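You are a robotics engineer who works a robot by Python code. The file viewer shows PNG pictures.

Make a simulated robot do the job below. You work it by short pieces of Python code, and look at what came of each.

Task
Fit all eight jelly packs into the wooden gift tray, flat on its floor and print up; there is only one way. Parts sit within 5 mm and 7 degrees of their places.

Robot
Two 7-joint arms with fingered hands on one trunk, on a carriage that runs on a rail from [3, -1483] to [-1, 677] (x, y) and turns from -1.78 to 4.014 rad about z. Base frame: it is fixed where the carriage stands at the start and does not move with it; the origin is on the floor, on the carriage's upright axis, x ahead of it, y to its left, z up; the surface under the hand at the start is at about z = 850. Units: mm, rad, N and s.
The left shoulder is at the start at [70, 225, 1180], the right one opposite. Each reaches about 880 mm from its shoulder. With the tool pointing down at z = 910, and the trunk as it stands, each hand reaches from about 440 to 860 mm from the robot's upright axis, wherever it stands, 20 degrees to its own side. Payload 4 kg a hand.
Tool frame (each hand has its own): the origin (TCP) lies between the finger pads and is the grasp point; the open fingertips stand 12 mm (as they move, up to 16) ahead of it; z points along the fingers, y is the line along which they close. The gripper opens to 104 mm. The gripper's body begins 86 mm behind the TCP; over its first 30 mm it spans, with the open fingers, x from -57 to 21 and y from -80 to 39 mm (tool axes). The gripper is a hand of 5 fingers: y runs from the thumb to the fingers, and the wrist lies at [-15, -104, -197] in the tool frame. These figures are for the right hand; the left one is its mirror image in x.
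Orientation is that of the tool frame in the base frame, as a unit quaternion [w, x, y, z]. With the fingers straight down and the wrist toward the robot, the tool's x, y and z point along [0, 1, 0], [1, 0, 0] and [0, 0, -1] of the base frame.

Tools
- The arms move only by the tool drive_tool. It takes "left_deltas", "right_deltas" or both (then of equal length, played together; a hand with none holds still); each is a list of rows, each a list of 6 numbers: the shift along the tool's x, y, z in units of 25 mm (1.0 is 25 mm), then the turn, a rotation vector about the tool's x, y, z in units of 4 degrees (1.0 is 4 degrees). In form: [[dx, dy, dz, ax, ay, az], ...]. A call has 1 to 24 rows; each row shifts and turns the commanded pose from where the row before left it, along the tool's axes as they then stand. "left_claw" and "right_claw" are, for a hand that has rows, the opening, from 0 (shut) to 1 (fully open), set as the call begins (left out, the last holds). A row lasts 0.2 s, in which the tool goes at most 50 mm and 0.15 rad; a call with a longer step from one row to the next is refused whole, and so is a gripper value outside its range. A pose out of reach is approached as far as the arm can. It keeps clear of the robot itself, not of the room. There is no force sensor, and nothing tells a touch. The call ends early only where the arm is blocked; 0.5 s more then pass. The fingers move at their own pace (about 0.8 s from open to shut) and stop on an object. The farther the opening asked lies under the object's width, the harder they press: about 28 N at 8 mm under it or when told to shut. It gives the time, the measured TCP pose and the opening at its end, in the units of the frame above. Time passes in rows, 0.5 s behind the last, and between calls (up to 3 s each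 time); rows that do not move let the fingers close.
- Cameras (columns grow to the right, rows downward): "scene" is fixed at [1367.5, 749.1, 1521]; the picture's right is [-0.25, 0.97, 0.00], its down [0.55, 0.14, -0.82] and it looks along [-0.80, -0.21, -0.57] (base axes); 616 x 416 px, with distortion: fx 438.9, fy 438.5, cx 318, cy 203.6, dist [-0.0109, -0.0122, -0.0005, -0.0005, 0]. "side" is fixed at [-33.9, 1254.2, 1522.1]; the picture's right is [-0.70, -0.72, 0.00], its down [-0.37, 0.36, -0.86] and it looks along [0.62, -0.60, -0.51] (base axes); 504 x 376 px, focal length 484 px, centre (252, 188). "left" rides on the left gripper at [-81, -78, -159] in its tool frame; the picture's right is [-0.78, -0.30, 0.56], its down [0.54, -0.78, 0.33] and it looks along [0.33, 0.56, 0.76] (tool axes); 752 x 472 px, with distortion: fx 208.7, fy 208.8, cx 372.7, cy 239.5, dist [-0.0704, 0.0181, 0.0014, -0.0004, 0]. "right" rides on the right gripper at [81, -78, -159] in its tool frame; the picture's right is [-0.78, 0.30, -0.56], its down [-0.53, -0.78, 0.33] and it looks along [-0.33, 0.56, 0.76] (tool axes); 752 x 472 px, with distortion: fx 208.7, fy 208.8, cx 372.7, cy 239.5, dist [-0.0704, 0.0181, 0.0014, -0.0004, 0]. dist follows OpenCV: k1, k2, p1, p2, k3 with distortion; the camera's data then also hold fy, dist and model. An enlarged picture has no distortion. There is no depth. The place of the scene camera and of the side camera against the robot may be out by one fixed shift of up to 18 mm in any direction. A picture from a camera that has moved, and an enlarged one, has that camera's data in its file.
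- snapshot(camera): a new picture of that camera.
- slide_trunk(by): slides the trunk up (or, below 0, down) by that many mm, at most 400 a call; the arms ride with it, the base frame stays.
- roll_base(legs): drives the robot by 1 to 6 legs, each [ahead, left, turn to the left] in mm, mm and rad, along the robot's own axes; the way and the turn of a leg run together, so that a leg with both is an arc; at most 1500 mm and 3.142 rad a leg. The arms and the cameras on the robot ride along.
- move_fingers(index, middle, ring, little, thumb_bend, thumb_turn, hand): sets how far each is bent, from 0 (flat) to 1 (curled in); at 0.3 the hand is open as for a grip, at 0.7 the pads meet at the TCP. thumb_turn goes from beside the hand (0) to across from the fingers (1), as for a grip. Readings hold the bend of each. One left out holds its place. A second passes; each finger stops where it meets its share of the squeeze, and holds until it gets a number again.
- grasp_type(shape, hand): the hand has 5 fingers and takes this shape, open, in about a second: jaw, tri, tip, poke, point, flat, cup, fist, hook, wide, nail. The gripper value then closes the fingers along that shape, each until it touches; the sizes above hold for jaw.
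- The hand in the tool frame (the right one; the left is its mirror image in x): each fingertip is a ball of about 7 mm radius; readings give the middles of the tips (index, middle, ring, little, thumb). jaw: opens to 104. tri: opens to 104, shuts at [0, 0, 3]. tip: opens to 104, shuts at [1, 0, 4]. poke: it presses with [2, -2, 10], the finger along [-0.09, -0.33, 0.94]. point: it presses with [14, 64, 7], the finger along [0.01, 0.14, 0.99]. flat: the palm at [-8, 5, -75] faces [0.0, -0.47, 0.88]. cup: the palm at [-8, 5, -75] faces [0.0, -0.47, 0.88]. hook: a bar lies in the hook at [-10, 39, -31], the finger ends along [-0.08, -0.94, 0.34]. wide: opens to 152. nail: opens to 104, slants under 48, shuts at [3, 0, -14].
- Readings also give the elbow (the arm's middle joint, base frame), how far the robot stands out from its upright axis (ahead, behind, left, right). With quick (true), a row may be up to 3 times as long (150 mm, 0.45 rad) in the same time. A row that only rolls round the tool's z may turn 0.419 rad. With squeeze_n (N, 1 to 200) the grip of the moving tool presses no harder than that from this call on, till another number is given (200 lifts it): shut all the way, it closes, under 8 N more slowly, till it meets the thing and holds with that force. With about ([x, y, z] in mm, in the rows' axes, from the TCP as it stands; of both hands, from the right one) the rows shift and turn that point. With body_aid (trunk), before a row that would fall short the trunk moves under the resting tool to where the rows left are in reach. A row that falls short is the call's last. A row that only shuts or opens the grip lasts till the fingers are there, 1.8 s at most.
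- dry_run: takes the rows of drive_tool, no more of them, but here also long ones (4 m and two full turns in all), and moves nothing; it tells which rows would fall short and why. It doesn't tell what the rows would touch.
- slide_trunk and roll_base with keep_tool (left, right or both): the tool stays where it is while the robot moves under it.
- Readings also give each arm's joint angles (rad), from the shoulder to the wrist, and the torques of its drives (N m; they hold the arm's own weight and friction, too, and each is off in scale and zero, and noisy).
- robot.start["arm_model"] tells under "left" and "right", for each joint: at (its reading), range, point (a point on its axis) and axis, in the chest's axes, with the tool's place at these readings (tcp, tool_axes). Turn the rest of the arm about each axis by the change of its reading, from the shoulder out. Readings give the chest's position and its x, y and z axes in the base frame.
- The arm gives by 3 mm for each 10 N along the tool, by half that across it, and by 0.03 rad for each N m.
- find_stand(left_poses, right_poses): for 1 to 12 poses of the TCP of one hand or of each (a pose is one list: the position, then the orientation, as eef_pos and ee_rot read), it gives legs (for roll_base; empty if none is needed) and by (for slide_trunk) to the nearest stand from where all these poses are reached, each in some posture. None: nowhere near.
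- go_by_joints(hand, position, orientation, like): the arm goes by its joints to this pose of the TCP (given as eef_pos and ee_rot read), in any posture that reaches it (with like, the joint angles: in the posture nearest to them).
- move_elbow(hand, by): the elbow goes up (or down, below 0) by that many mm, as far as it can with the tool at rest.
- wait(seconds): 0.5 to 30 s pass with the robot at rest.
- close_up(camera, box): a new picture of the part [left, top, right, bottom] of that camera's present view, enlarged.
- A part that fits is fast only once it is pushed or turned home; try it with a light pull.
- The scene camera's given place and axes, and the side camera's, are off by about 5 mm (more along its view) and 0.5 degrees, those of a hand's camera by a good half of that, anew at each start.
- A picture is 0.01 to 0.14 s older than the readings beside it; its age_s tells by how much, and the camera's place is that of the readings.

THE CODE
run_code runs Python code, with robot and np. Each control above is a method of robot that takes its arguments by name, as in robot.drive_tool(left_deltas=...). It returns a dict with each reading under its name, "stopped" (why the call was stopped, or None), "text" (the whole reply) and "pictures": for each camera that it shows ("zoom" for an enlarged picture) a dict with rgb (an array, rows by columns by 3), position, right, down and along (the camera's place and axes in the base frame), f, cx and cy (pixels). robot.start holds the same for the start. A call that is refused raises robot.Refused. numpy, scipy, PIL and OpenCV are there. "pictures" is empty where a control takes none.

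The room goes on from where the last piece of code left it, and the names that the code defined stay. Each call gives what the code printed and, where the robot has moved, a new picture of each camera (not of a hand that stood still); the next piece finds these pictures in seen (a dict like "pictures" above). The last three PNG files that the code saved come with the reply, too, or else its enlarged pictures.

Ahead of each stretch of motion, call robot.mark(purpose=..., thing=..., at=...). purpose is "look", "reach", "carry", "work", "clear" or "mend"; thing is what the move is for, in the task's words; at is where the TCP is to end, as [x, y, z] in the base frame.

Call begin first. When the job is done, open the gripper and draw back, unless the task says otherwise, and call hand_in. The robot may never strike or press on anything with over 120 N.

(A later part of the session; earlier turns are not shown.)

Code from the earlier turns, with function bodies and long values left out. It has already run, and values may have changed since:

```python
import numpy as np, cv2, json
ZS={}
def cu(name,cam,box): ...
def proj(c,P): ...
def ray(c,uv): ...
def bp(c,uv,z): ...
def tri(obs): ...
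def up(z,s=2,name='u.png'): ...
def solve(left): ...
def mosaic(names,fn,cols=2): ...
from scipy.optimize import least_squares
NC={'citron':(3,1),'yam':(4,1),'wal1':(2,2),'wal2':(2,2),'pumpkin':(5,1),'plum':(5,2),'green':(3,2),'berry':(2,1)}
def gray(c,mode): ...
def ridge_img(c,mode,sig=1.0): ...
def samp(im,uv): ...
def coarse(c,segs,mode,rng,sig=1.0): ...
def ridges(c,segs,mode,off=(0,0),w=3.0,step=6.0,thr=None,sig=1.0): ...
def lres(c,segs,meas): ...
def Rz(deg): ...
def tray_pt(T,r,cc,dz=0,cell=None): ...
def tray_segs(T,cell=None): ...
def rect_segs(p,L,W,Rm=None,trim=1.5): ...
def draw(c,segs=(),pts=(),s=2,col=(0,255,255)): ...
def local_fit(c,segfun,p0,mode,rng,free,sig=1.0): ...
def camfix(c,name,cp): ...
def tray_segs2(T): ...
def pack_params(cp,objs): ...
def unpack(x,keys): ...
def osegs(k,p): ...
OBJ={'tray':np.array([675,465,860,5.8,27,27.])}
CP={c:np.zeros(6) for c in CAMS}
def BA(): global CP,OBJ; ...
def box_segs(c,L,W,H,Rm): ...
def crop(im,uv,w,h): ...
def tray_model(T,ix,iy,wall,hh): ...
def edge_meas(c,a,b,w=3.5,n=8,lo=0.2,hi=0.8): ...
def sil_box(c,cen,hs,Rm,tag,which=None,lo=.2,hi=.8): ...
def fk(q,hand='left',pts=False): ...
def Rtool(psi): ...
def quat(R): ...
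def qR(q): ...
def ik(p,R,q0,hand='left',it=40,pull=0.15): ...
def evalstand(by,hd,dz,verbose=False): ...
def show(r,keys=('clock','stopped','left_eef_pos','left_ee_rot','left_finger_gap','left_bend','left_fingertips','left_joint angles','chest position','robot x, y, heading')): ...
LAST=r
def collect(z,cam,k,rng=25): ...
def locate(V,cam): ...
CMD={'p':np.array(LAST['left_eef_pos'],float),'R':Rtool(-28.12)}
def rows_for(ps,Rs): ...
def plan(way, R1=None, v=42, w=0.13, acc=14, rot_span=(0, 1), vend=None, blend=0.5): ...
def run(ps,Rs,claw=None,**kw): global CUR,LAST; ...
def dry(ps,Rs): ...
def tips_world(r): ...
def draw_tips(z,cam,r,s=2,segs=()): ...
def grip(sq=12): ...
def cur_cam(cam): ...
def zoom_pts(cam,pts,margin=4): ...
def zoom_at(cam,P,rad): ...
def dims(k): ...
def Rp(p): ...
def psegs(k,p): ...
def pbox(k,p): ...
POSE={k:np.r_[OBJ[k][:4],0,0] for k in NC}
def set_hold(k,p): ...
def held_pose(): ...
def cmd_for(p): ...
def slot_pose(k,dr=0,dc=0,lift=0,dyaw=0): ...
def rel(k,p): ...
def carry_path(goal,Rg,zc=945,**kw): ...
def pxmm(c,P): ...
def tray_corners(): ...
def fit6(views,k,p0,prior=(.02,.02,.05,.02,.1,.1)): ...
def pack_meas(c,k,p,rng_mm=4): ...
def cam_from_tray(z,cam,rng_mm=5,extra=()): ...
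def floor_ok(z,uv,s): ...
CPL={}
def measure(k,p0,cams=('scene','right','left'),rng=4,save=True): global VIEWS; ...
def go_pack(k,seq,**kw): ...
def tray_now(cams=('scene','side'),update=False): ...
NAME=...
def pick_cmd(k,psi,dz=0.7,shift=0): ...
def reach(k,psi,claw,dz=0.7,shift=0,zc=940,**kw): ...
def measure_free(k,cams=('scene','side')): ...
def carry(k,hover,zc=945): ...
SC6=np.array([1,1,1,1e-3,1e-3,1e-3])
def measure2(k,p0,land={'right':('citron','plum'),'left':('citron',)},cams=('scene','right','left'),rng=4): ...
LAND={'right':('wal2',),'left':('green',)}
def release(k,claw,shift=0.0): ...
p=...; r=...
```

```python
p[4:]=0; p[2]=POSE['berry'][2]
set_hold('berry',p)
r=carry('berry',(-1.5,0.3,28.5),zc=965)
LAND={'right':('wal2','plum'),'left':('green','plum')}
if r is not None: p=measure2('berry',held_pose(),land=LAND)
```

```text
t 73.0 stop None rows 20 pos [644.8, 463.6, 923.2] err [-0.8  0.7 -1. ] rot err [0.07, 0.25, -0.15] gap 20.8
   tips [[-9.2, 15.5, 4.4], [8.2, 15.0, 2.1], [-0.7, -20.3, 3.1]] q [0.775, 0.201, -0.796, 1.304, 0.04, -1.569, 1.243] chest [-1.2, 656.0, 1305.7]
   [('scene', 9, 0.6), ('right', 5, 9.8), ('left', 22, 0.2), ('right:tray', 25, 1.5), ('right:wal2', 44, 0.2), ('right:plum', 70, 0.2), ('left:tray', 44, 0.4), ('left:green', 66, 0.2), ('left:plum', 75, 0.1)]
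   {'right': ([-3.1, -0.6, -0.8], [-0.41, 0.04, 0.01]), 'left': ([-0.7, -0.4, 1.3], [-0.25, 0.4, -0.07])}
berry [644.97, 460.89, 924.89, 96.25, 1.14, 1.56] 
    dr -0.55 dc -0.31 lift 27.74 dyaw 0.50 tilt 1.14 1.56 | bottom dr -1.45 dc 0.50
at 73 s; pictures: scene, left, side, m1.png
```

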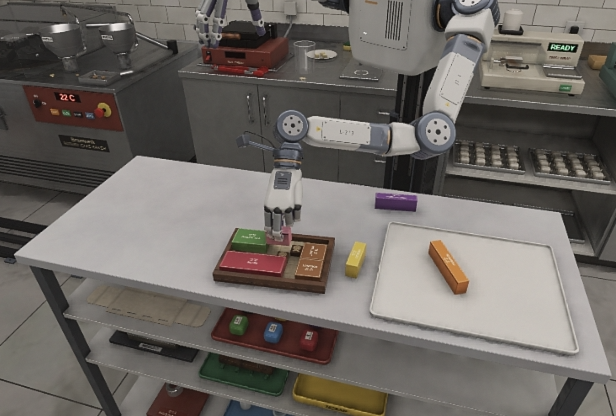

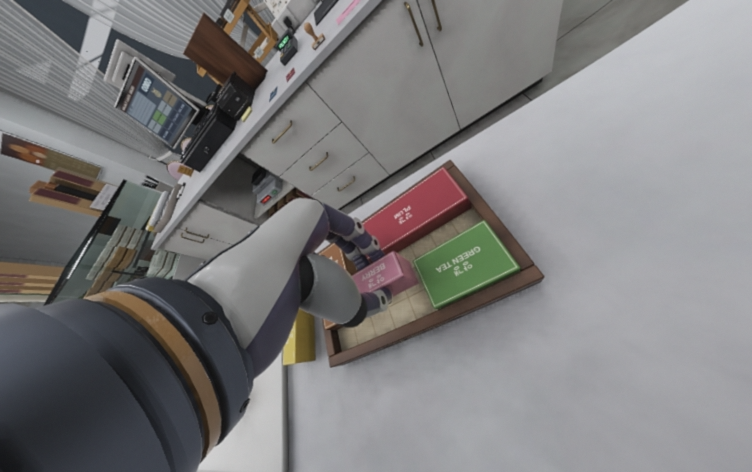

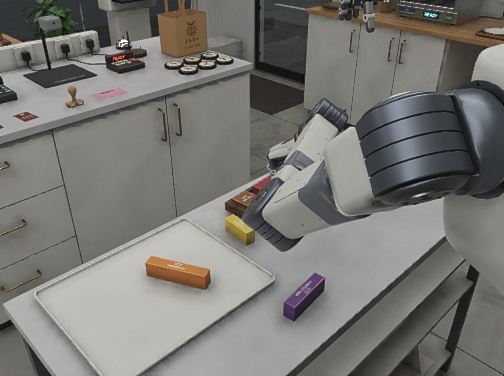

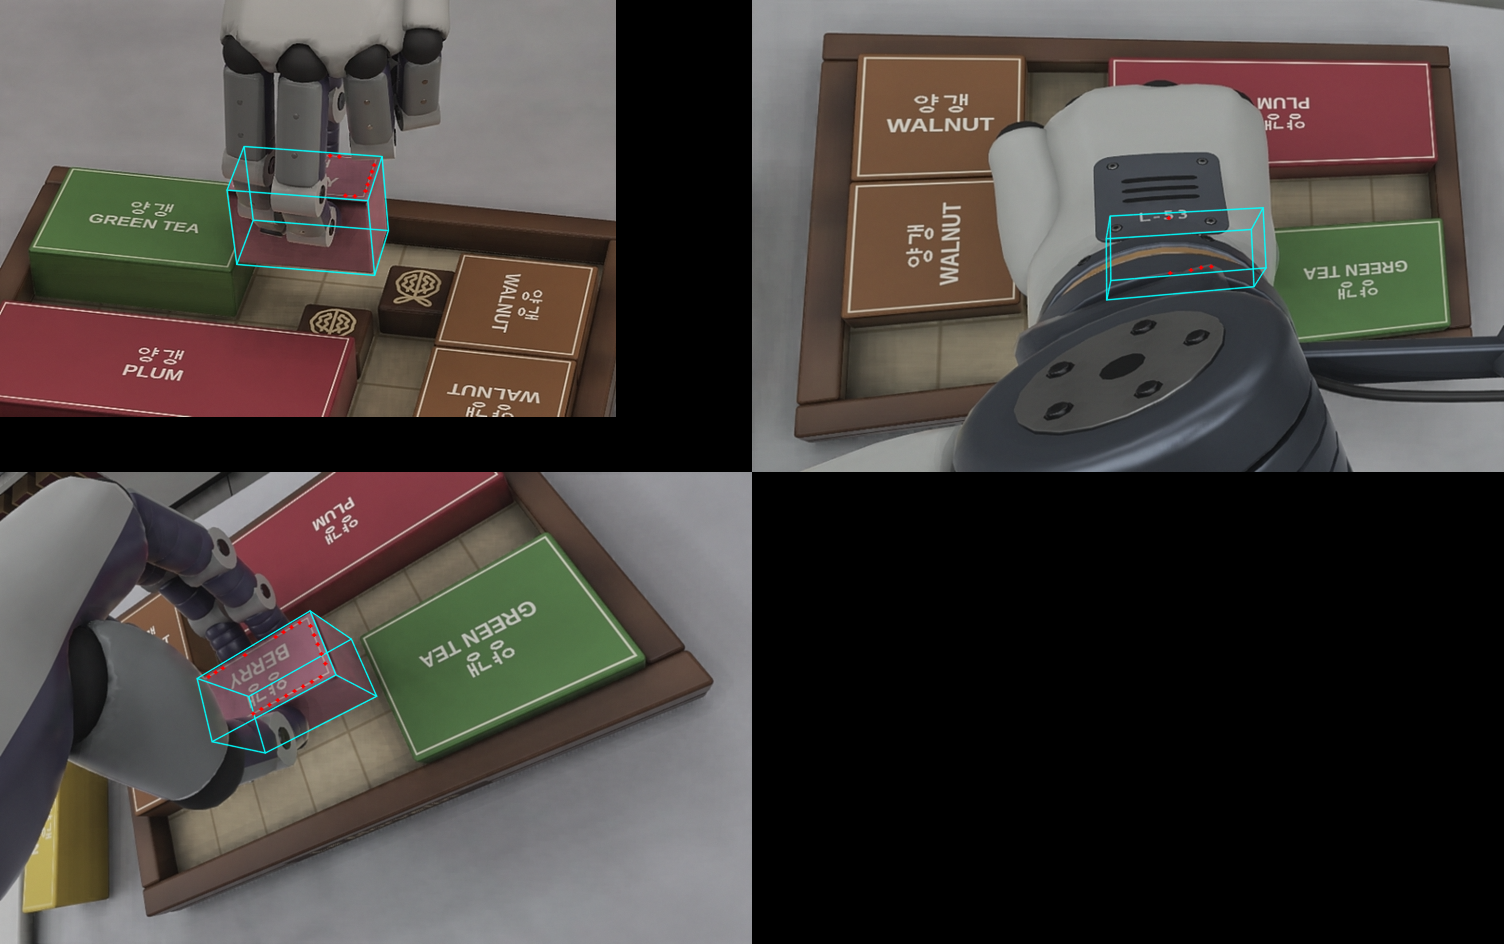

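```python
src_hook={}
def measure3(k,p0,land,cams=('scene','right','left'),rng=4,sil=True):
    T=OBJ['tray']; D={}; views=[]; LM={}
    pts=np.array([a for s in pbox(k,p0) for a in s])
    for cam in cams:
        if cam in('left','right'):
            if cam=='right': z=zoom_pts(cam,tray_corners())
            else: z=zoom_pts(cam,np.r_[pts,np.array([p0[:3]+Rz(T[3])@[a,b,-40] for a in(-65,65) for b in(-75,75)])])
            CPL.pop(cam,None); d,m=cam_from_tray(z,cam); 
            if len(m)<40: d=CP[cam].copy()
            L_=[]
            for o in land.get(cam,()):
                z2=zoom_pts(cam,np.array([a for s in pbox(o,POSE[o]) for a in s])); c2=camfix(z2,cam,{cam:d})
                L_.append((z2,psegs(o,POSE[o]),pack_meas(c2,o,POSE[o],3),o))
            if L_:
                d=least_squares(lambda x:np.concatenate([lres(camfix(a,cam,{cam:x*SC6}),b,c_) for a,b,c_,_ in L_]+[(x-CP[cam]/SC6)*[.3,.3,.3,.1,.1,.1]]),d/SC6,loss='cauchy',f_scale=.4).x*SC6
                L_=[(a,b,pack_meas(camfix(a,cam,{cam:d}),o,POSE[o],0),o) for a,b,c_,o in L_]
                c=camfix(z,cam,{cam:d}); s=pxmm(c,T[:3])
                m=[a for a in ridges(c,tray_segs2(T),'grid',(0,0),max(2.5,s*.7),step=4,sig=max(1.3,s*.4)) if floor_ok(z,a[1],s)]
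            D[cam]=d; LM[cam]=[(z,tray_segs2(T),m,'tray')]+L_
        views.append([cam,zoom_pts(cam,pts,8),None,[]])
    hc=list(D); p=p0.copy()
    C=lambda cam,z,DD:camfix(z,cam,DD if cam in DD else CP)
    L,W,H=dims(k); rho=1.25; hs=np.array([L,W,H-0.2])/2-rho
    def sil_edges(c,p):
        Rm=Rp(p); cen=p[:3]-Rm@[0,0,H/2+0.1]; cl=Rm.T@(c['position']-cen); E=[]
        for ax in range(3):
            o=[i for i in range(3) if i!=ax]
            for s0 in(-1,1):
                for s1 in(-1,1):
                    if (s0*cl[o[0]]>hs[o[0]])==(s1*cl[o[1]]>hs[o[1]]): continue
                    if ax!=2 and s1==1: continue
                    E.append((ax,o,s0,s1))
        return E
    def sil_seg(c,p,e):
        ax,o,s0,s1=e; Rm=Rp(p); cen=p[:3]-Rm@[0,0,H/2+0.1]; cl=Rm.T@(c['position']-cen)
        a=np.zeros(3);a[o[0]]=s0*hs[o[0]];a[o[1]]=s1*hs[o[1]]
        n=np.cross(a-cl,np.eye(3)[ax]); n/=np.linalg.norm(n); n*=np.sign(n@a); a=a+rho*n
        return cen+Rm@(a-np.eye(3)[ax]*hs[ax]),cen+Rm@(a+np.eye(3)[ax]*hs[ax])
    for it in range(4):
        for v in views:
            c=C(v[0],v[1],D); v[2]=[a for a in pack_meas(c,k,p,rng if it==0 else 0) if hue_ok(c,k,a[1],pxmm(c,p[:3]))]
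            if it>=2 and sil:
                E=sil_edges(c,p); ms=[]; s=pxmm(c,p[:3])
                for i,e in enumerate(E):
                    a,b=sil_seg(c,p,e)
                    for uv,g in edge_meas(c,a,b,w=max(3,s*.9),n=max(4,int(np.linalg.norm(b-a)/6)),lo=.08,hi=.92):
                        if g>1.2 and hue_ok(c,k,uv,s,0.25): ms.append((i,uv))
                v[3]=(E,ms)
        def f(x,det=False):
            DD={c:x[6+6*i:12+6*i]*SC6 for i,c in enumerate(hc)}; r=[]
            for cam,z,m,sl in views:
                c=C(cam,z,DD); r.append(lres(c,psegs(k,x[:6]),m)/pxmm(c,x[:3])/0.04)
                r.append(lres(c,[sil_seg(c,x[:6],e) for e in sl[0]],sl[1])/pxmm(c,x[:3])/0.15 if sl else np.zeros(0))
            for cam in hc:
                for z,sg,m,o in LM[cam]:
                    c=C(cam,z,DD); r.append(lres(c,sg,m)/pxmm(c,np.mean(sg,(0,1)))/0.1)
            if det: return r
            for cam in hc: r.append((DD[cam]-CP[cam])/SC6/[1.5,1.5,1.5,4,4,4])
            r.append((x[:6]-p0)/[3,3,3,3,2,2])
            return np.concatenate(r)
        s=least_squares(f,np.concatenate([p]+[D[c]/SC6 for c in hc]),loss='cauchy',f_scale=1.5 if it else 4)
        p=s.x[:6]; D={c:s.x[6+6*i:12+6*i]*SC6 for i,c in enumerate(hc)}
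    R=f(s.x,True); names=[n for v in views for n in(v[0],v[0]+':sil')]+[c+':'+l[3] for c in hc for l in LM[c]]
    print('  ',[(n,len(r_),round(float(np.median(np.abs(r_))),1) if len(r_) else None) for n,r_ in zip(names,R)])
    mosaic([draw(C(cam,z,D),pbox(k,p),[a[1] for a in m+(sl[1] if sl else [])],s=1) for cam,z,m,sl in views],'m1.png')
    print(k,np.round(p,2).tolist(),'\n   ',rel(k,p))
    return p
HUE={}
for k in NC:
    c=camfix(ZS[k+'_sd'],'side',CP); q=OBJ[k]; uv=proj(c,q[:3]+Rz(q[3])@[q[4]/2-4,0,0])[0].astype(int)
    HUE[k]=float(np.median(cv2.cvtColor(c['rgb'][uv[1]-2:uv[1]+3,uv[0]-2:uv[0]+3],cv2.COLOR_RGB2HSV)[...,0]))
def hue_ok(c,k,uv,s,frac=0.35):
    r=int(max(4,1.2*s)); u,v=int(uv[0]),int(uv[1]); P=c['rgb'][max(0,v-r):v+r+1,max(0,u-r):u+r+1]
    if P.size==0: return False
    h=cv2.cvtColor(np.ascontiguousarray(P),cv2.COLOR_RGB2HSV).reshape(-1,3).astype(float)
    return ((np.abs((h[:,0]-HUE[k]+90)%180-90)<10)&(h[:,1]>55)).mean()>frac
print(HUE)
p1=measure3('berry',p,{'left':('green','plum')},cams=('scene','left'))
```

```text
{'citron': 25.0, 'yam': 139.0, 'wal1': 12.0, 'wal2': 12.0, 'pumpkin': 15.0, 'plum': 177.0, 'green': 51.0, 'berry': 172.0}
   [('scene', 9, 0.3), ('scene:sil', 22, 0.6), ('left', 27, 0.2), ('left:sil', 13, 0.5), ('left:tray', 44, 0.4), ('left:green', 66, 0.1), ('left:plum', 75, 0.1)]
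berry [645.01, 460.8, 925.03, 96.02, 0.69, 1.53] 
    dr -0.52 dc -0.41 lift 27.88 dyaw 0.27 tilt 0.69 1.53 | bottom dr -1.44 dc 0.12
at 73 s; pictures: m1.png
```

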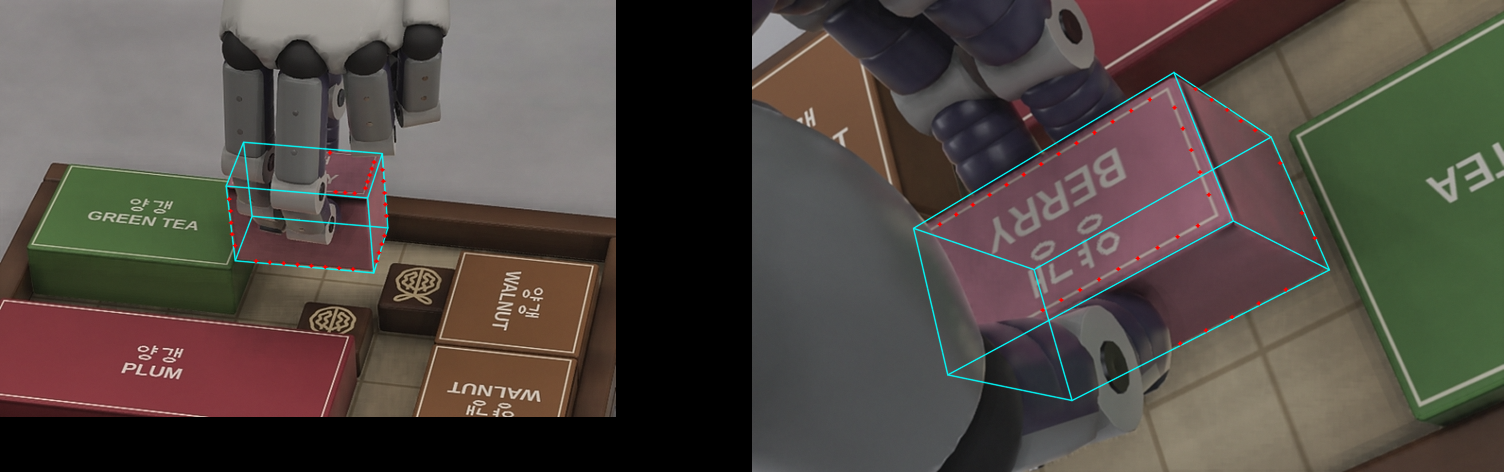

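```python
def go_pack2(k,p,seq,nlevel=2,**kw):
    # seq rows: dr, dc, lift, dyaw; the measured tilt is taken out over the first rows
    ps=[];Rs=[]
    for i,s in enumerate(seq):
        q=slot_pose(k,*s); q[4:]=p[4:]*max(0,1-(i+1)/nlevel)
        a,b=cmd_for(q); ps.append(a);Rs.append(b)
    return run(ps,Rs,**kw)
set_hold('berry',p1)
r=go_pack2('berry',p1,[(-0.8,-0.3,26.3,0.1),(-1.0,-0.15,23.5,0),(-1.0,-0.2,19,0),(-0.9,-0.25,14,0),(-0.5,-0.2,9,0),(0.1,-0.1,4.5,0),(0.6,0,1.6,0),(0.7,0,0.0,0)])
p=measure3('berry',held_pose(),{'left':('green','plum')},cams=('scene','left'))
```

```text
t 74.8 stop None rows 8 pos [646.6, 464.6, 895.5] err [-0.2  1.2 -0.8] rot err [0.22, 0.12, -0.04] gap 20.7
   tips [[-9.2, 15.5, 4.4], [8.9, 16.8, 3.4], [-0.7, -20.3, 3.1]] q [0.738, 0.199, -0.812, 1.271, -0.003, -1.491, 1.281] chest [-1.2, 656.0, 1305.7]
   [('scene', 8, 0.3), ('scene:sil', 6, 0.9), ('left', 27, 0.1), ('left:sil', 2, 1.2), ('left:tray', 35, 0.8), ('left:green', 66, 0.1), ('left:plum', 73, 0.1)]
berry [646.31, 461.78, 897.74, 96.49, 0.25, -0.29] 
    dr 0.88 dc 0.44 lift 0.59 dyaw 0.74 tilt 0.25 -0.29 | bottom dr 1.07 dc 0.58
at 75 s; pictures: scene, left, side, m1.png
```

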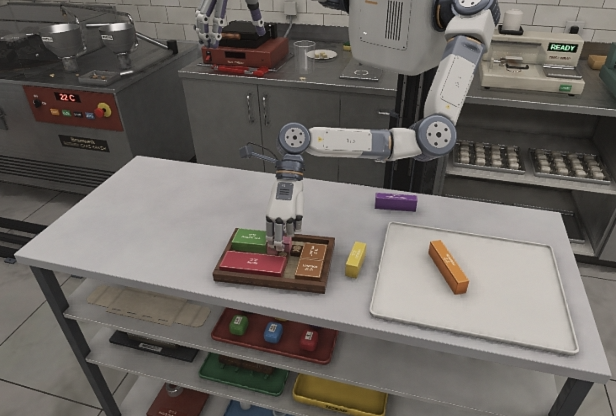

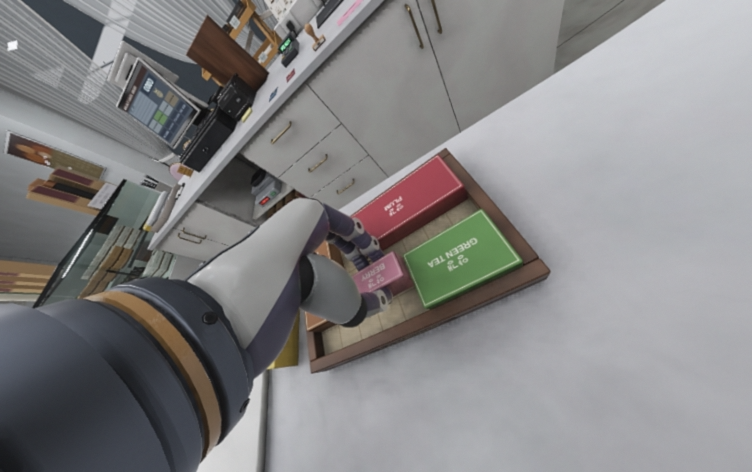

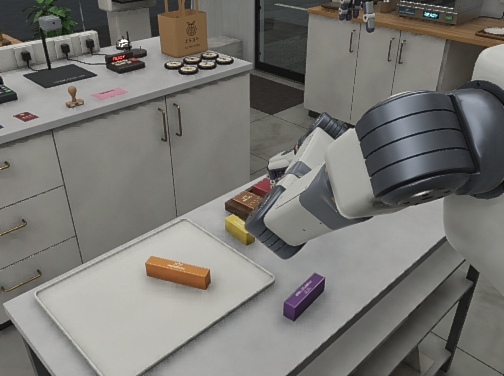

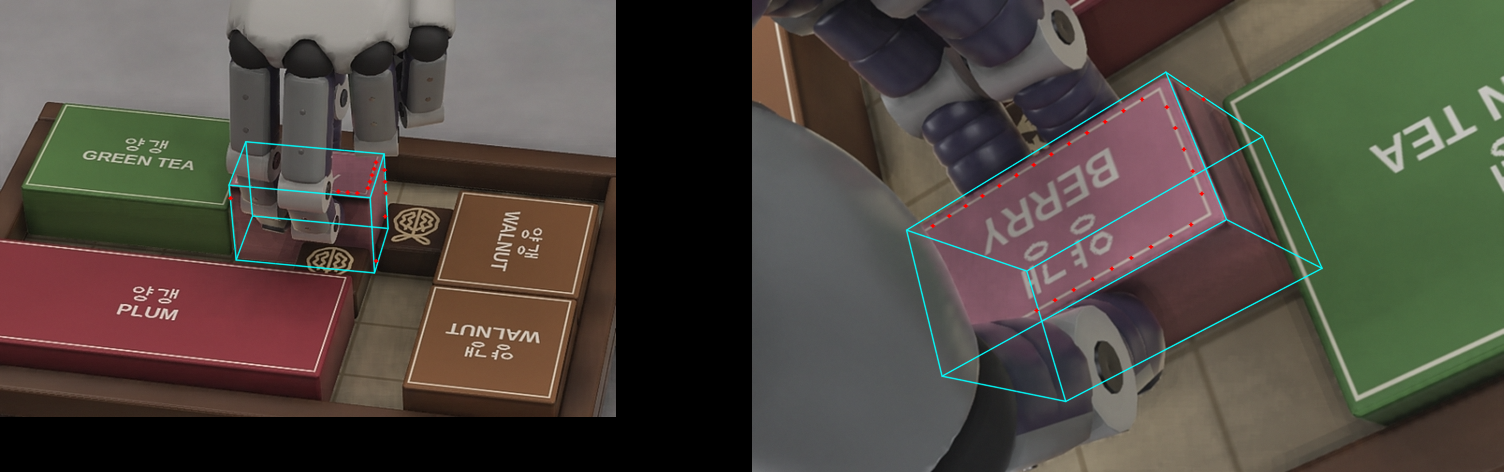

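```python
r=release('berry',0.34,-0.2)
p=measure3('berry',slot_pose('berry'),{'left':('green','plum')},cams=('scene','left')); POSE['berry']=p
```

```text
t 76.2 stop None rows 1 pos [646.5, 464.5, 895.8] err [-0.1  1.1 -0.5] rot err [0.22, 0.12, -0.04] gap 35.6
   tips [[-9.3, 25.0, 4.8], [9.1, 24.4, 3.5], [0.2, -26.1, 3.0]] q [0.738, 0.199, -0.812, 1.271, -0.003, -1.491, 1.281] chest [-1.2, 656.0, 1305.7]
   [('scene', 6, 0.2), ('scene:sil', 3, 0.1), ('left', 30, 0.1), ('left:sil', 2, 1.0), ('left:tray', 28, 0.9), ('left:green', 66, 0.1), ('left:plum', 71, 0.1)]
berry [645.86, 461.67, 897.02, 96.17, -0.08, -0.04] 
    dr 0.41 dc 0.38 lift -0.13 dyaw 0.42 tilt -0.08 -0.04 | bottom dr 0.43 dc 0.32
at 76 s; pictures: scene, left, side, m1.png
```

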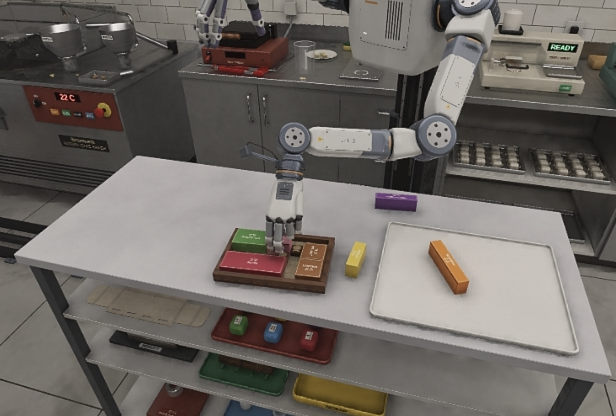

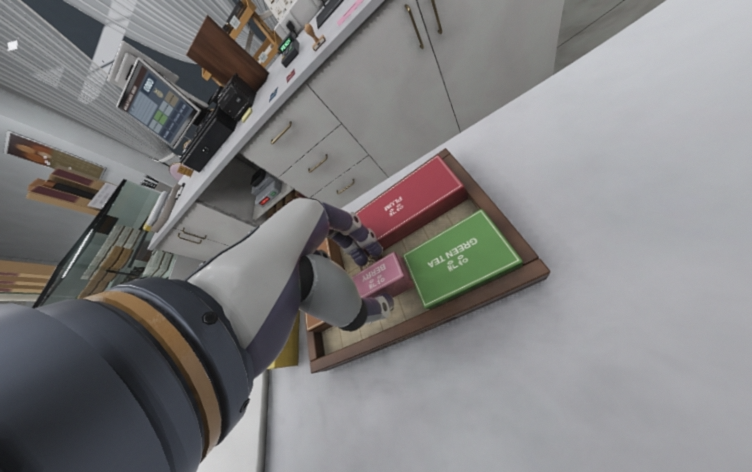

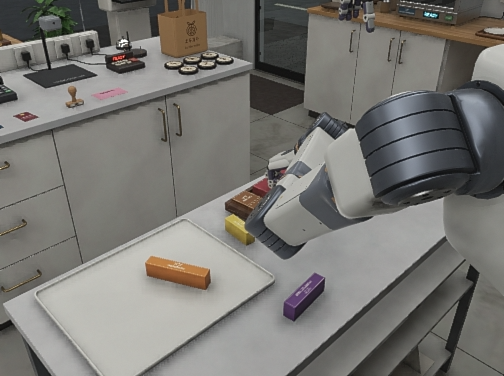

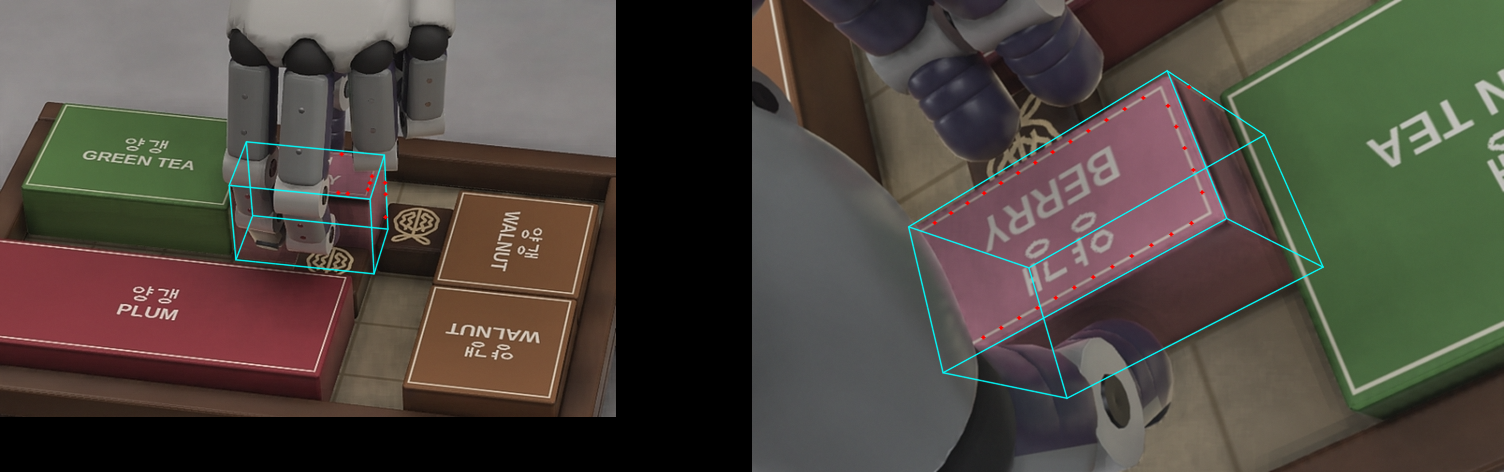

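```python
goal,Rg=pick_cmd('yam',POSE['yam'][3]-90,0.7)
ps,Rs=carry_path(goal,Rg,zc=935,acc=12)
print(np.array(ps))
print(robot.dry_run(left_deltas=rows_for(ps,Rs))['text'])
q=LAST['left_joint angles']
for a,b in zip(ps,Rs):
    q,e,mg=ik(Rz(28.1)@(a-[-1.2,656,1305.7]),Rz(28.1)@b,q); print(np.round(q,2).tolist(),round(e,1))
```

```text
[[646.6 463.4 903.2]
 [644.  465.7 921. ]
 [624.7 483.1 934. ]
 [594.8 510.1 935. ]
 [564.8 537.2 935. ]
 [534.8 564.2 935. ]
 [504.9 591.2 935. ]
 [474.9 618.3 935. ]
 [444.9 645.3 935. ]
 [416.7 670.8 934.7]
 [396.1 689.3 924.7]
 [389.4 695.4 905.3]
 [389.2 695.5 891.5]
 [389.2 695.5 885.7]]
every row is in reach
left fingertips at the last pose, as now bent (base frame): [[414.0, 690.0, 882.0], [412.0, 708.0, 882.0], [378.0, 720.0, 942.0], [377.0, 731.0, 949.0], [363.0, 692.0, 883.0]]
[0.76, 0.22, -0.85, 1.29, 0.03, -1.5, 1.3] 0.0
[0.79, 0.25, -0.88, 1.34, 0.08, -1.55, 1.32] 0.0
[0.78, 0.32, -0.92, 1.48, 0.13, -1.63, 1.36] 0.0
[0.75, 0.42, -0.98, 1.65, 0.17, -1.7, 1.44] 0.0
[0.75, 0.52, -1.06, 1.81, 0.23, -1.74, 1.54] 0.0
[0.77, 0.62, -1.17, 1.95, 0.28, -1.78, 1.67] 0.0
[0.81, 0.71, -1.28, 2.08, 0.33, -1.8, 1.79] 0.0
[0.82, 0.79, -1.37, 2.21, 0.33, -1.83, 1.89] 0.0
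[0.79, 0.85, -1.41, 2.32, 0.3, -1.86, 1.95] 0.0
[0.69, 0.9, -1.4, 2.42, 0.23, -1.9, 1.97] 0.0
[0.52, 0.92, -1.32, 2.47, 0.11, -1.91, 1.93] 0.0
[0.31, 0.9, -1.18, 2.44, -0.02, -1.87, 1.83] 0.0
[0.12, 0.84, -1.01, 2.4, -0.12, -1.82, 1.71] 0.0
[-0.05, 0.74, -0.82, 2.39, -0.21, -1.78, 1.55] 0.0
at 76 s; pictures: scene, side
```

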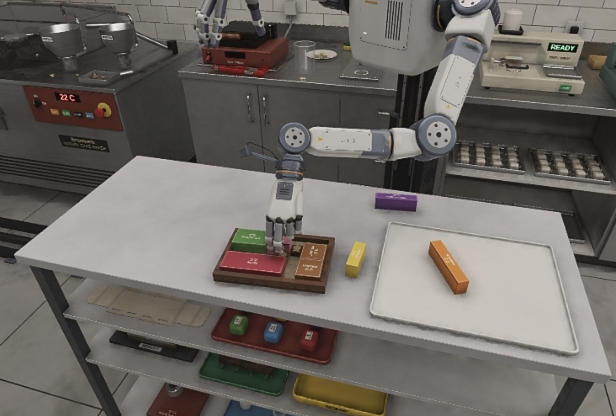

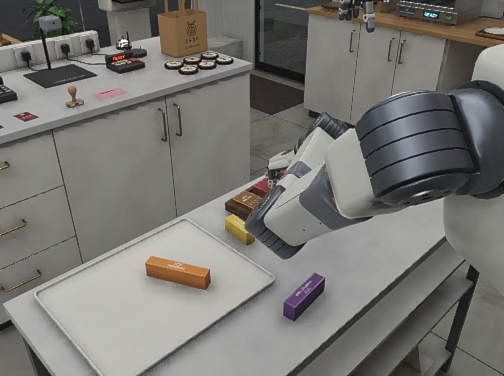

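```python
r=reach('yam',POSE['yam'][3]-90,0.42,dz=0.7,zc=935)
if r is not None and r['stopped'] is None and np.linalg.norm(np.array(r['left_eef_pos'])-CMD['p'])<3:
    r=grip(12)
    p=measure_free('yam')
```

```text
t 79.4 stop None rows 14 pos [388.8, 697.2, 886.1] err [-0.4  1.7  0.4] rot err [-0.25, 0.07, -0.2] gap 42.1
   tips [[-9.3, 28.7, 3.7], [9.5, 28.9, 3.7], [-0.2, -29.5, 3.1]] q [-0.005, 0.784, -0.874, 2.393, -0.183, -1.78, 1.609] chest [-1.3, 656.1, 1305.2]
t 80.8 stop None rows 1 pos [389.0, 697.1, 886.6] err [-0.2  1.6  0.9] rot err [-0.25, 0.07, -0.2] gap 22.9
   tips [[-8.4, 16.0, 4.2], [8.9, 14.7, 4.2], [-0.4, -24.3, 2.9]] q [-0.005, 0.784, -0.874, 2.395, -0.182, -1.782, 1.607] chest [-1.3, 656.0, 1305.2]
yam moved [-4.19, -0.53, -1.11, -0.76, 1.72, -0.42] [11, 28]
at 81 s; pictures: scene, left, side, m1.png
```

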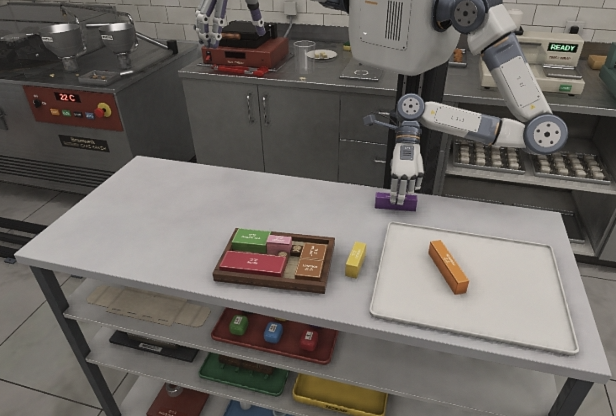

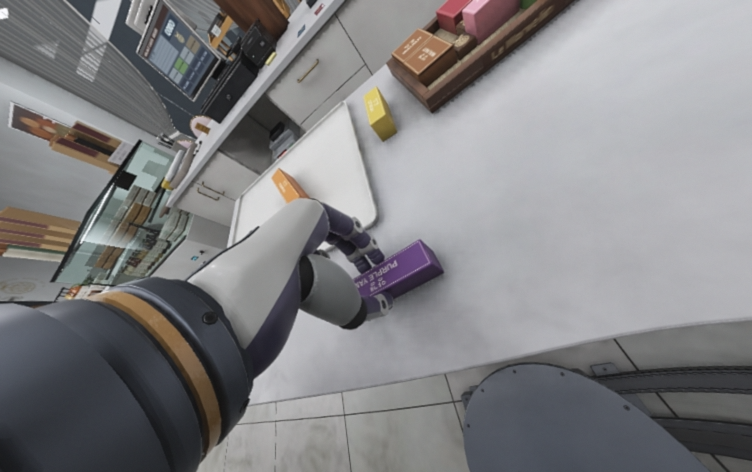

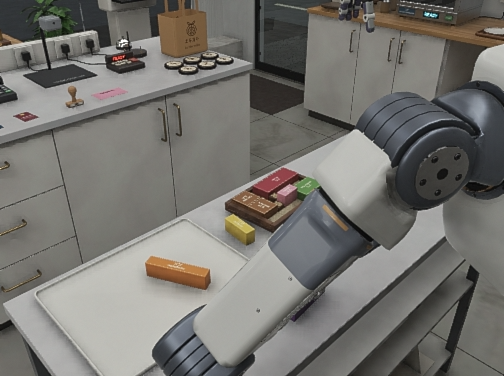

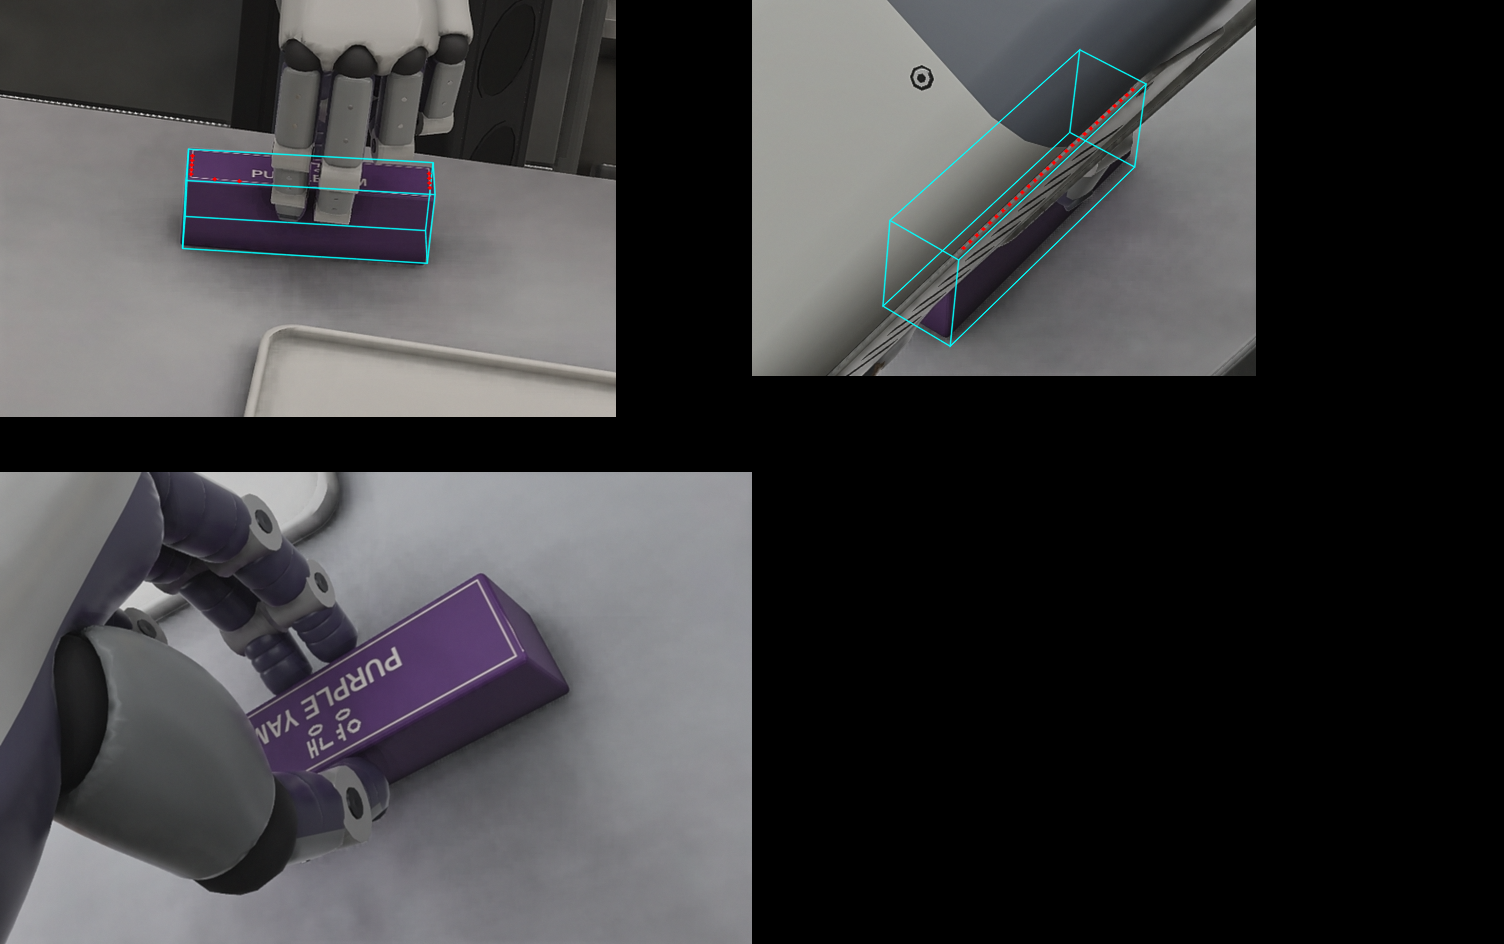

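```python
def measure_flat(k,cams=('scene','side')):
    p0=POSE[k].copy(); views=[]
    for cam in cams:
        z=zoom_pts(cam,np.array([a for s in pbox(k,p0) for a in s])); c=camfix(z,cam,CP); views.append([c,None])
    p=p0
    for it in range(3):
        for v in views: v[1]=[a for a in pack_meas(v[0],k,p,2 if it==0 else 0) if hue_ok(v[0],k,a[1],pxmm(v[0],p[:3]))]
        p=fit6(views,k,p,prior=(.05,.05,.3,.05,.3,.3))
    print(k,[len(v[1]) for v in views],rel(k,p)); return p
tray_now()
for k in ('green','plum','wal1','wal2','berry'): POSE[k]=measure_flat(k)
p=measure3('yam',POSE['yam']+[-2,0,0,0,0,0],{},cams=('scene','left'))
print(p-POSE['yam'])
```

```text
tray moved [0.16, 0.26, 0.35] [10, 16]
green [58, 38] dr -0.38 dc -0.37 lift -0.18 dyaw -0.01 tilt -0.03 -0.01 | bottom dr -0.38 dc -0.38
plum [98, 85] dr 0.06 dc -0.28 lift -0.16 dyaw 0.03 tilt -0.01 0.01 | bottom dr 0.05 dc -0.29
wal1 [52, 52] dr 1.04 dc 0.25 lift -0.16 dyaw -0.03 tilt -0.01 0.01 | bottom dr 1.04 dc 0.24
wal2 [52, 52] dr 0.02 dc 0.28 lift -0.12 dyaw 0.22 tilt -0.02 -0.01 | bottom dr 0.02 dc 0.27
berry [36, 36] dr 0.31 dc 0.36 lift -0.18 dyaw 0.39 tilt -0.01 0.05 | bottom dr 0.28 dc 0.36
   [('scene', 14, 0.4), ('scene:sil', 31, 0.3), ('left', 41, 0.0), ('left:sil', 18, 0.1), ('left:tray', 0, None)]
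yam [386.67, 694.97, 885.19, 96.36, -0.17, 0.52] 
    dr -261.18 dc 312.66 lift -11.96 dyaw 0.61 tilt -0.17 0.52 | bottom dr -261.52 dc 312.59
[-1.1 -0.2  0.2 -0.6 -0.2  0.5]
at 81 s; pictures: m1.png
```

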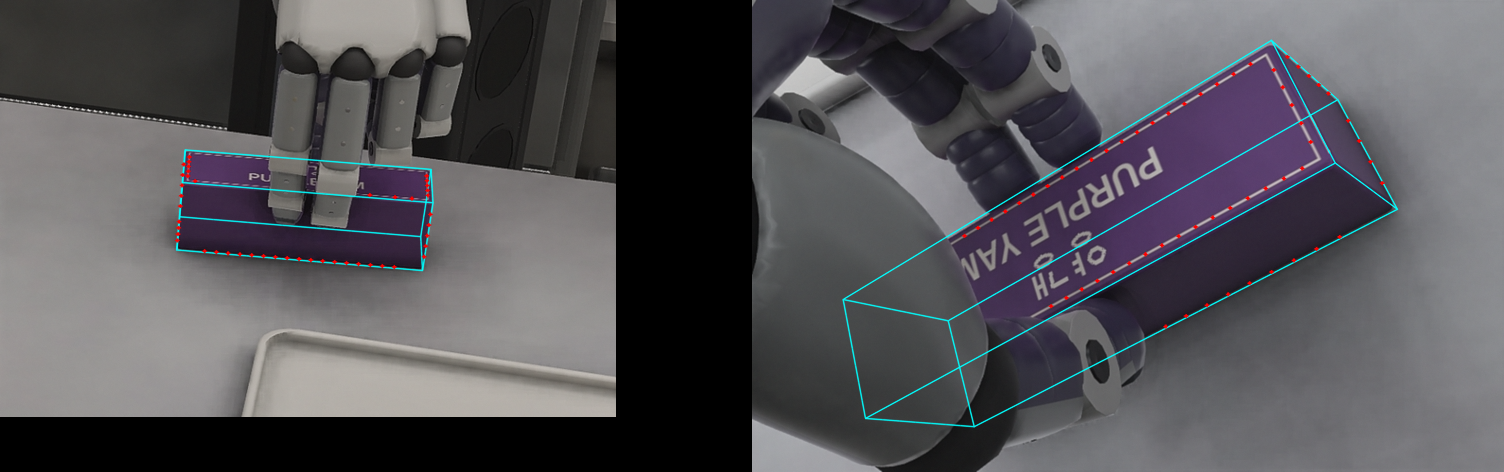

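```python
p[4:]=0
set_hold('yam',p)
goal,Rg=cmd_for(slot_pose('yam',0.2,0.3,40))
a=CMD['p']; u=np.r_[goal[:2]-a[:2],0]; u/=np.linalg.norm(u)
ps,Rs=plan([np.r_[a[:2],918],np.r_[a[:2],940]+u*90,np.r_[goal[:2],965]-u*110,np.r_[goal[:2],965],goal],Rg,rot_span=(.1,.88),acc=12)
t=robot.dry_run(left_deltas=rows_for(ps,Rs))['text']; print(t)
if t.startswith('every row'):
    robot.mark(purpose='carry',thing=NAME['yam'],at=[float(x) for x in cmd_for(slot_pose('yam'))[0]])
    r=run(ps,Rs)
    p=measure3('yam',held_pose(),{'left':('green','plum'),'right':('wal2','plum')})
```

```text
every row is in reach
left fingertips at the last pose, as now bent (base frame): [[697.0, 405.0, 933.0], [694.0, 422.0, 933.0], [670.0, 435.0, 993.0], [668.0, 446.0, 999.0], [656.0, 409.0, 934.0]]
t 84.3 stop None rows 15 pos [679.8, 411.5, 938.1] err [-0.8  0.6  0.4] rot err [-0.08, -0.09, -0.07] gap 19.3
   tips [[-7.8, 13.8, 4.3], [8.9, 14.7, 4.2], [0.3, -21.4, 2.8]] q [0.93, 0.052, -0.794, 0.979, 0.038, -1.449, 1.21] chest [-1.1, 655.9, 1305.9]
   [('scene', 42, 0.4), ('scene:sil', 12, 0.5), ('right', 11, 0.4), ('right:sil', 3, 0.4), ('left', 41, 0.2), ('left:sil', 18, 0.2), ('right:tray', 37, 1.2), ('right:wal2', 52, 0.5), ('right:plum', 30, 0.6), ('left:tray', 32, 0.8), ('left:green', 66, 0.2), ('left:plum', 32, 0.4)]
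yam [678.23, 409.18, 935.87, 95.45, 2.08, 1.33] 
    dr 0.27 dc -0.92 lift 38.72 dyaw -0.31 tilt 2.08 1.33 | bottom dr -0.44 dc 0.47
at 84 s; pictures: scene, left, side, m1.png
```

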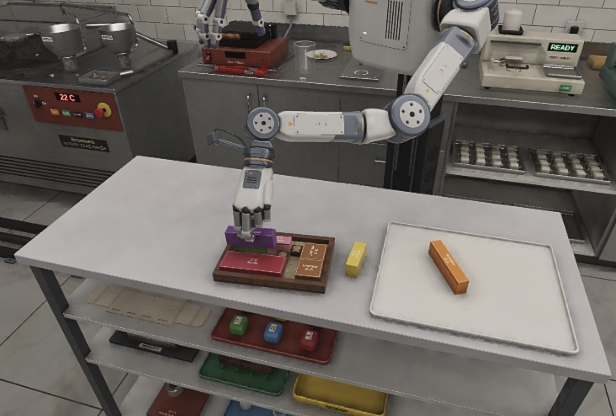

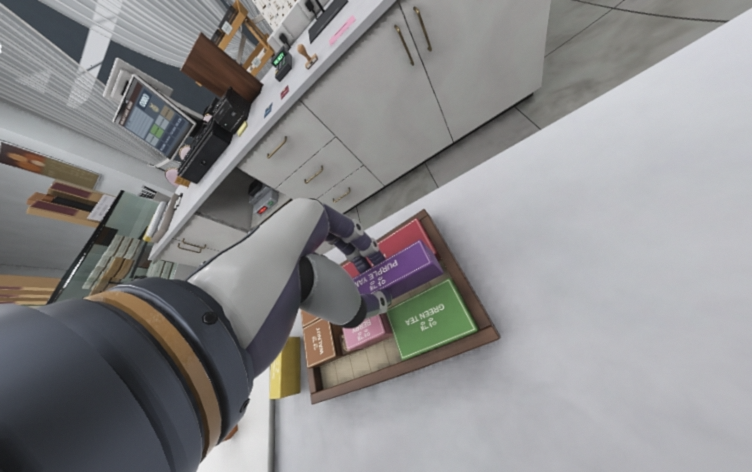

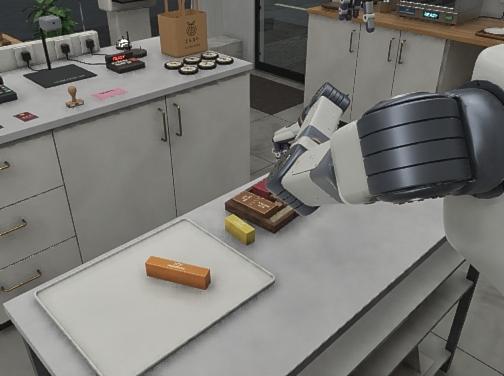

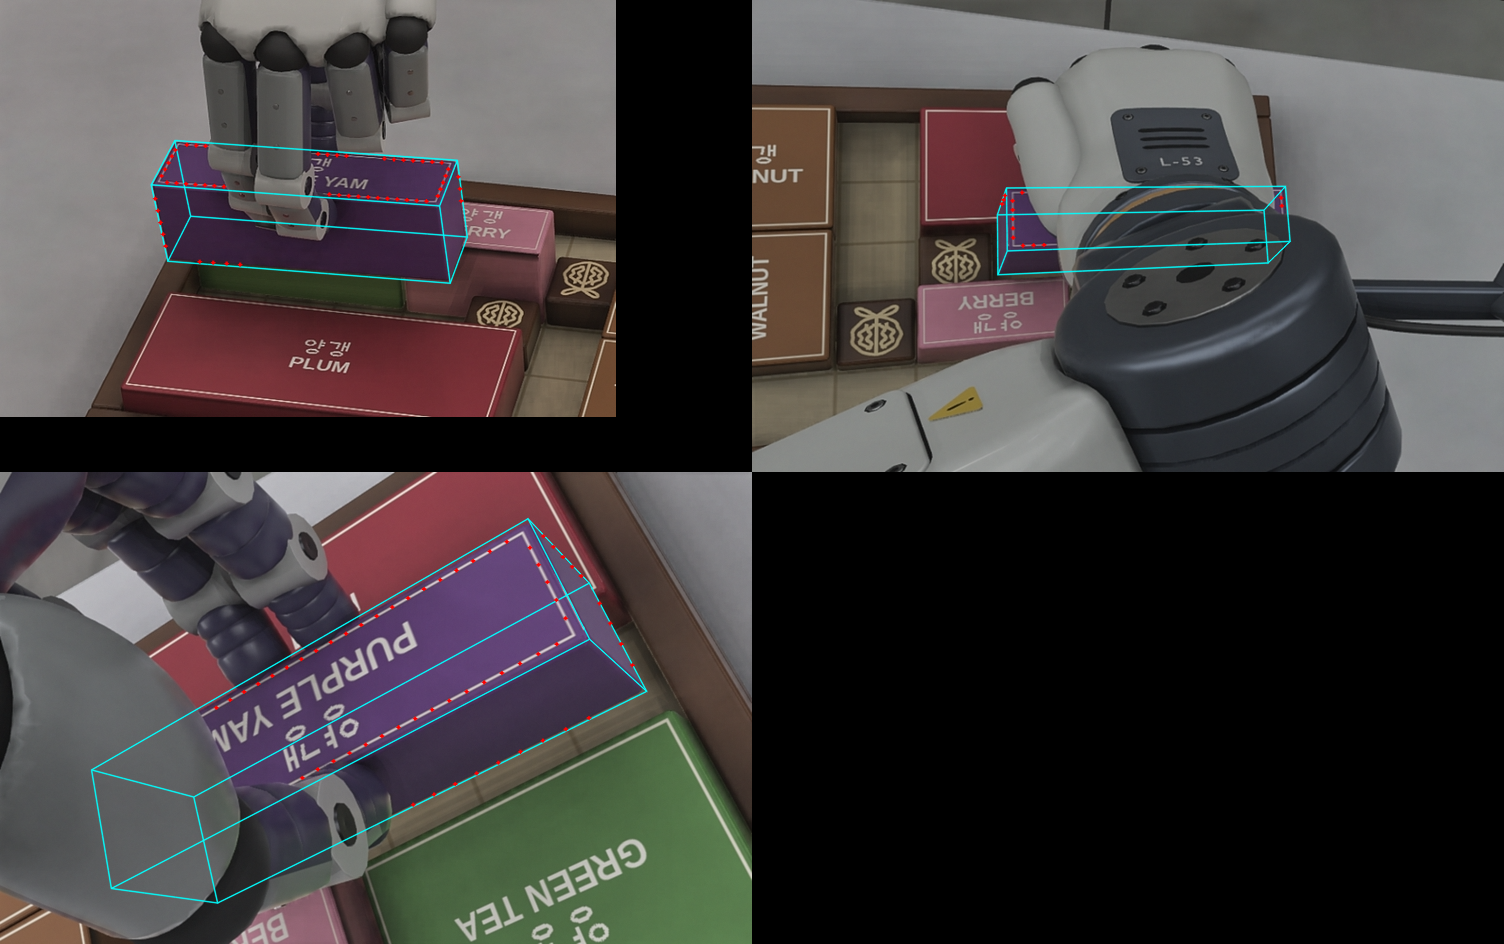

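```python
set_hold('yam',p)
r=go_pack2('yam',p,[(0.5,-0.3,38.4,-0.3),(0.6,0.3,37.0,-0.3),(0.55,0.3,33,-0.3),(0.4,0.3,28.5,-0.3),(0.2,0.3,25.3,-0.3)])
p=measure3('yam',held_pose(),{'left':('green','plum'),'right':('wal2','plum')})
```

```text
t 85.8 stop None rows 5 pos [680.0, 411.3, 922.6] err [-0.4 -0.9 -1.7] rot err [-0.03, -0.01, -0.15] gap 19.3
   tips [[-8.6, 13.7, 4.6], [8.9, 14.7, 4.2], [0.0, -21.9, 3.0]] q [0.892, 0.07, -0.794, 1.005, 0.017, -1.4, 1.243] chest [-1.0, 656.0, 1305.9]
   [('scene', 44, 0.5), ('scene:sil', 14, 1.3), ('right', 12, 0.6), ('right:sil', 6, 0.9), ('left', 39, 0.1), ('left:sil', 8, 1.0), ('right:tray', 37, 1.3), ('right:wal2', 52, 0.5), ('right:plum', 39, 0.1), ('left:tray', 30, 0.7), ('left:green', 63, 0.1), ('left:plum', 30, 0.1)]
yam [678.46, 411.3, 921.9, 94.45, -0.44, -0.73] 
    dr 0.71 dc 1.17 lift 24.75 dyaw -1.30 tilt -0.44 -0.73 | bottom dr 1.14 dc 0.84
at 86 s; pictures: scene, left, side, m1.png
```

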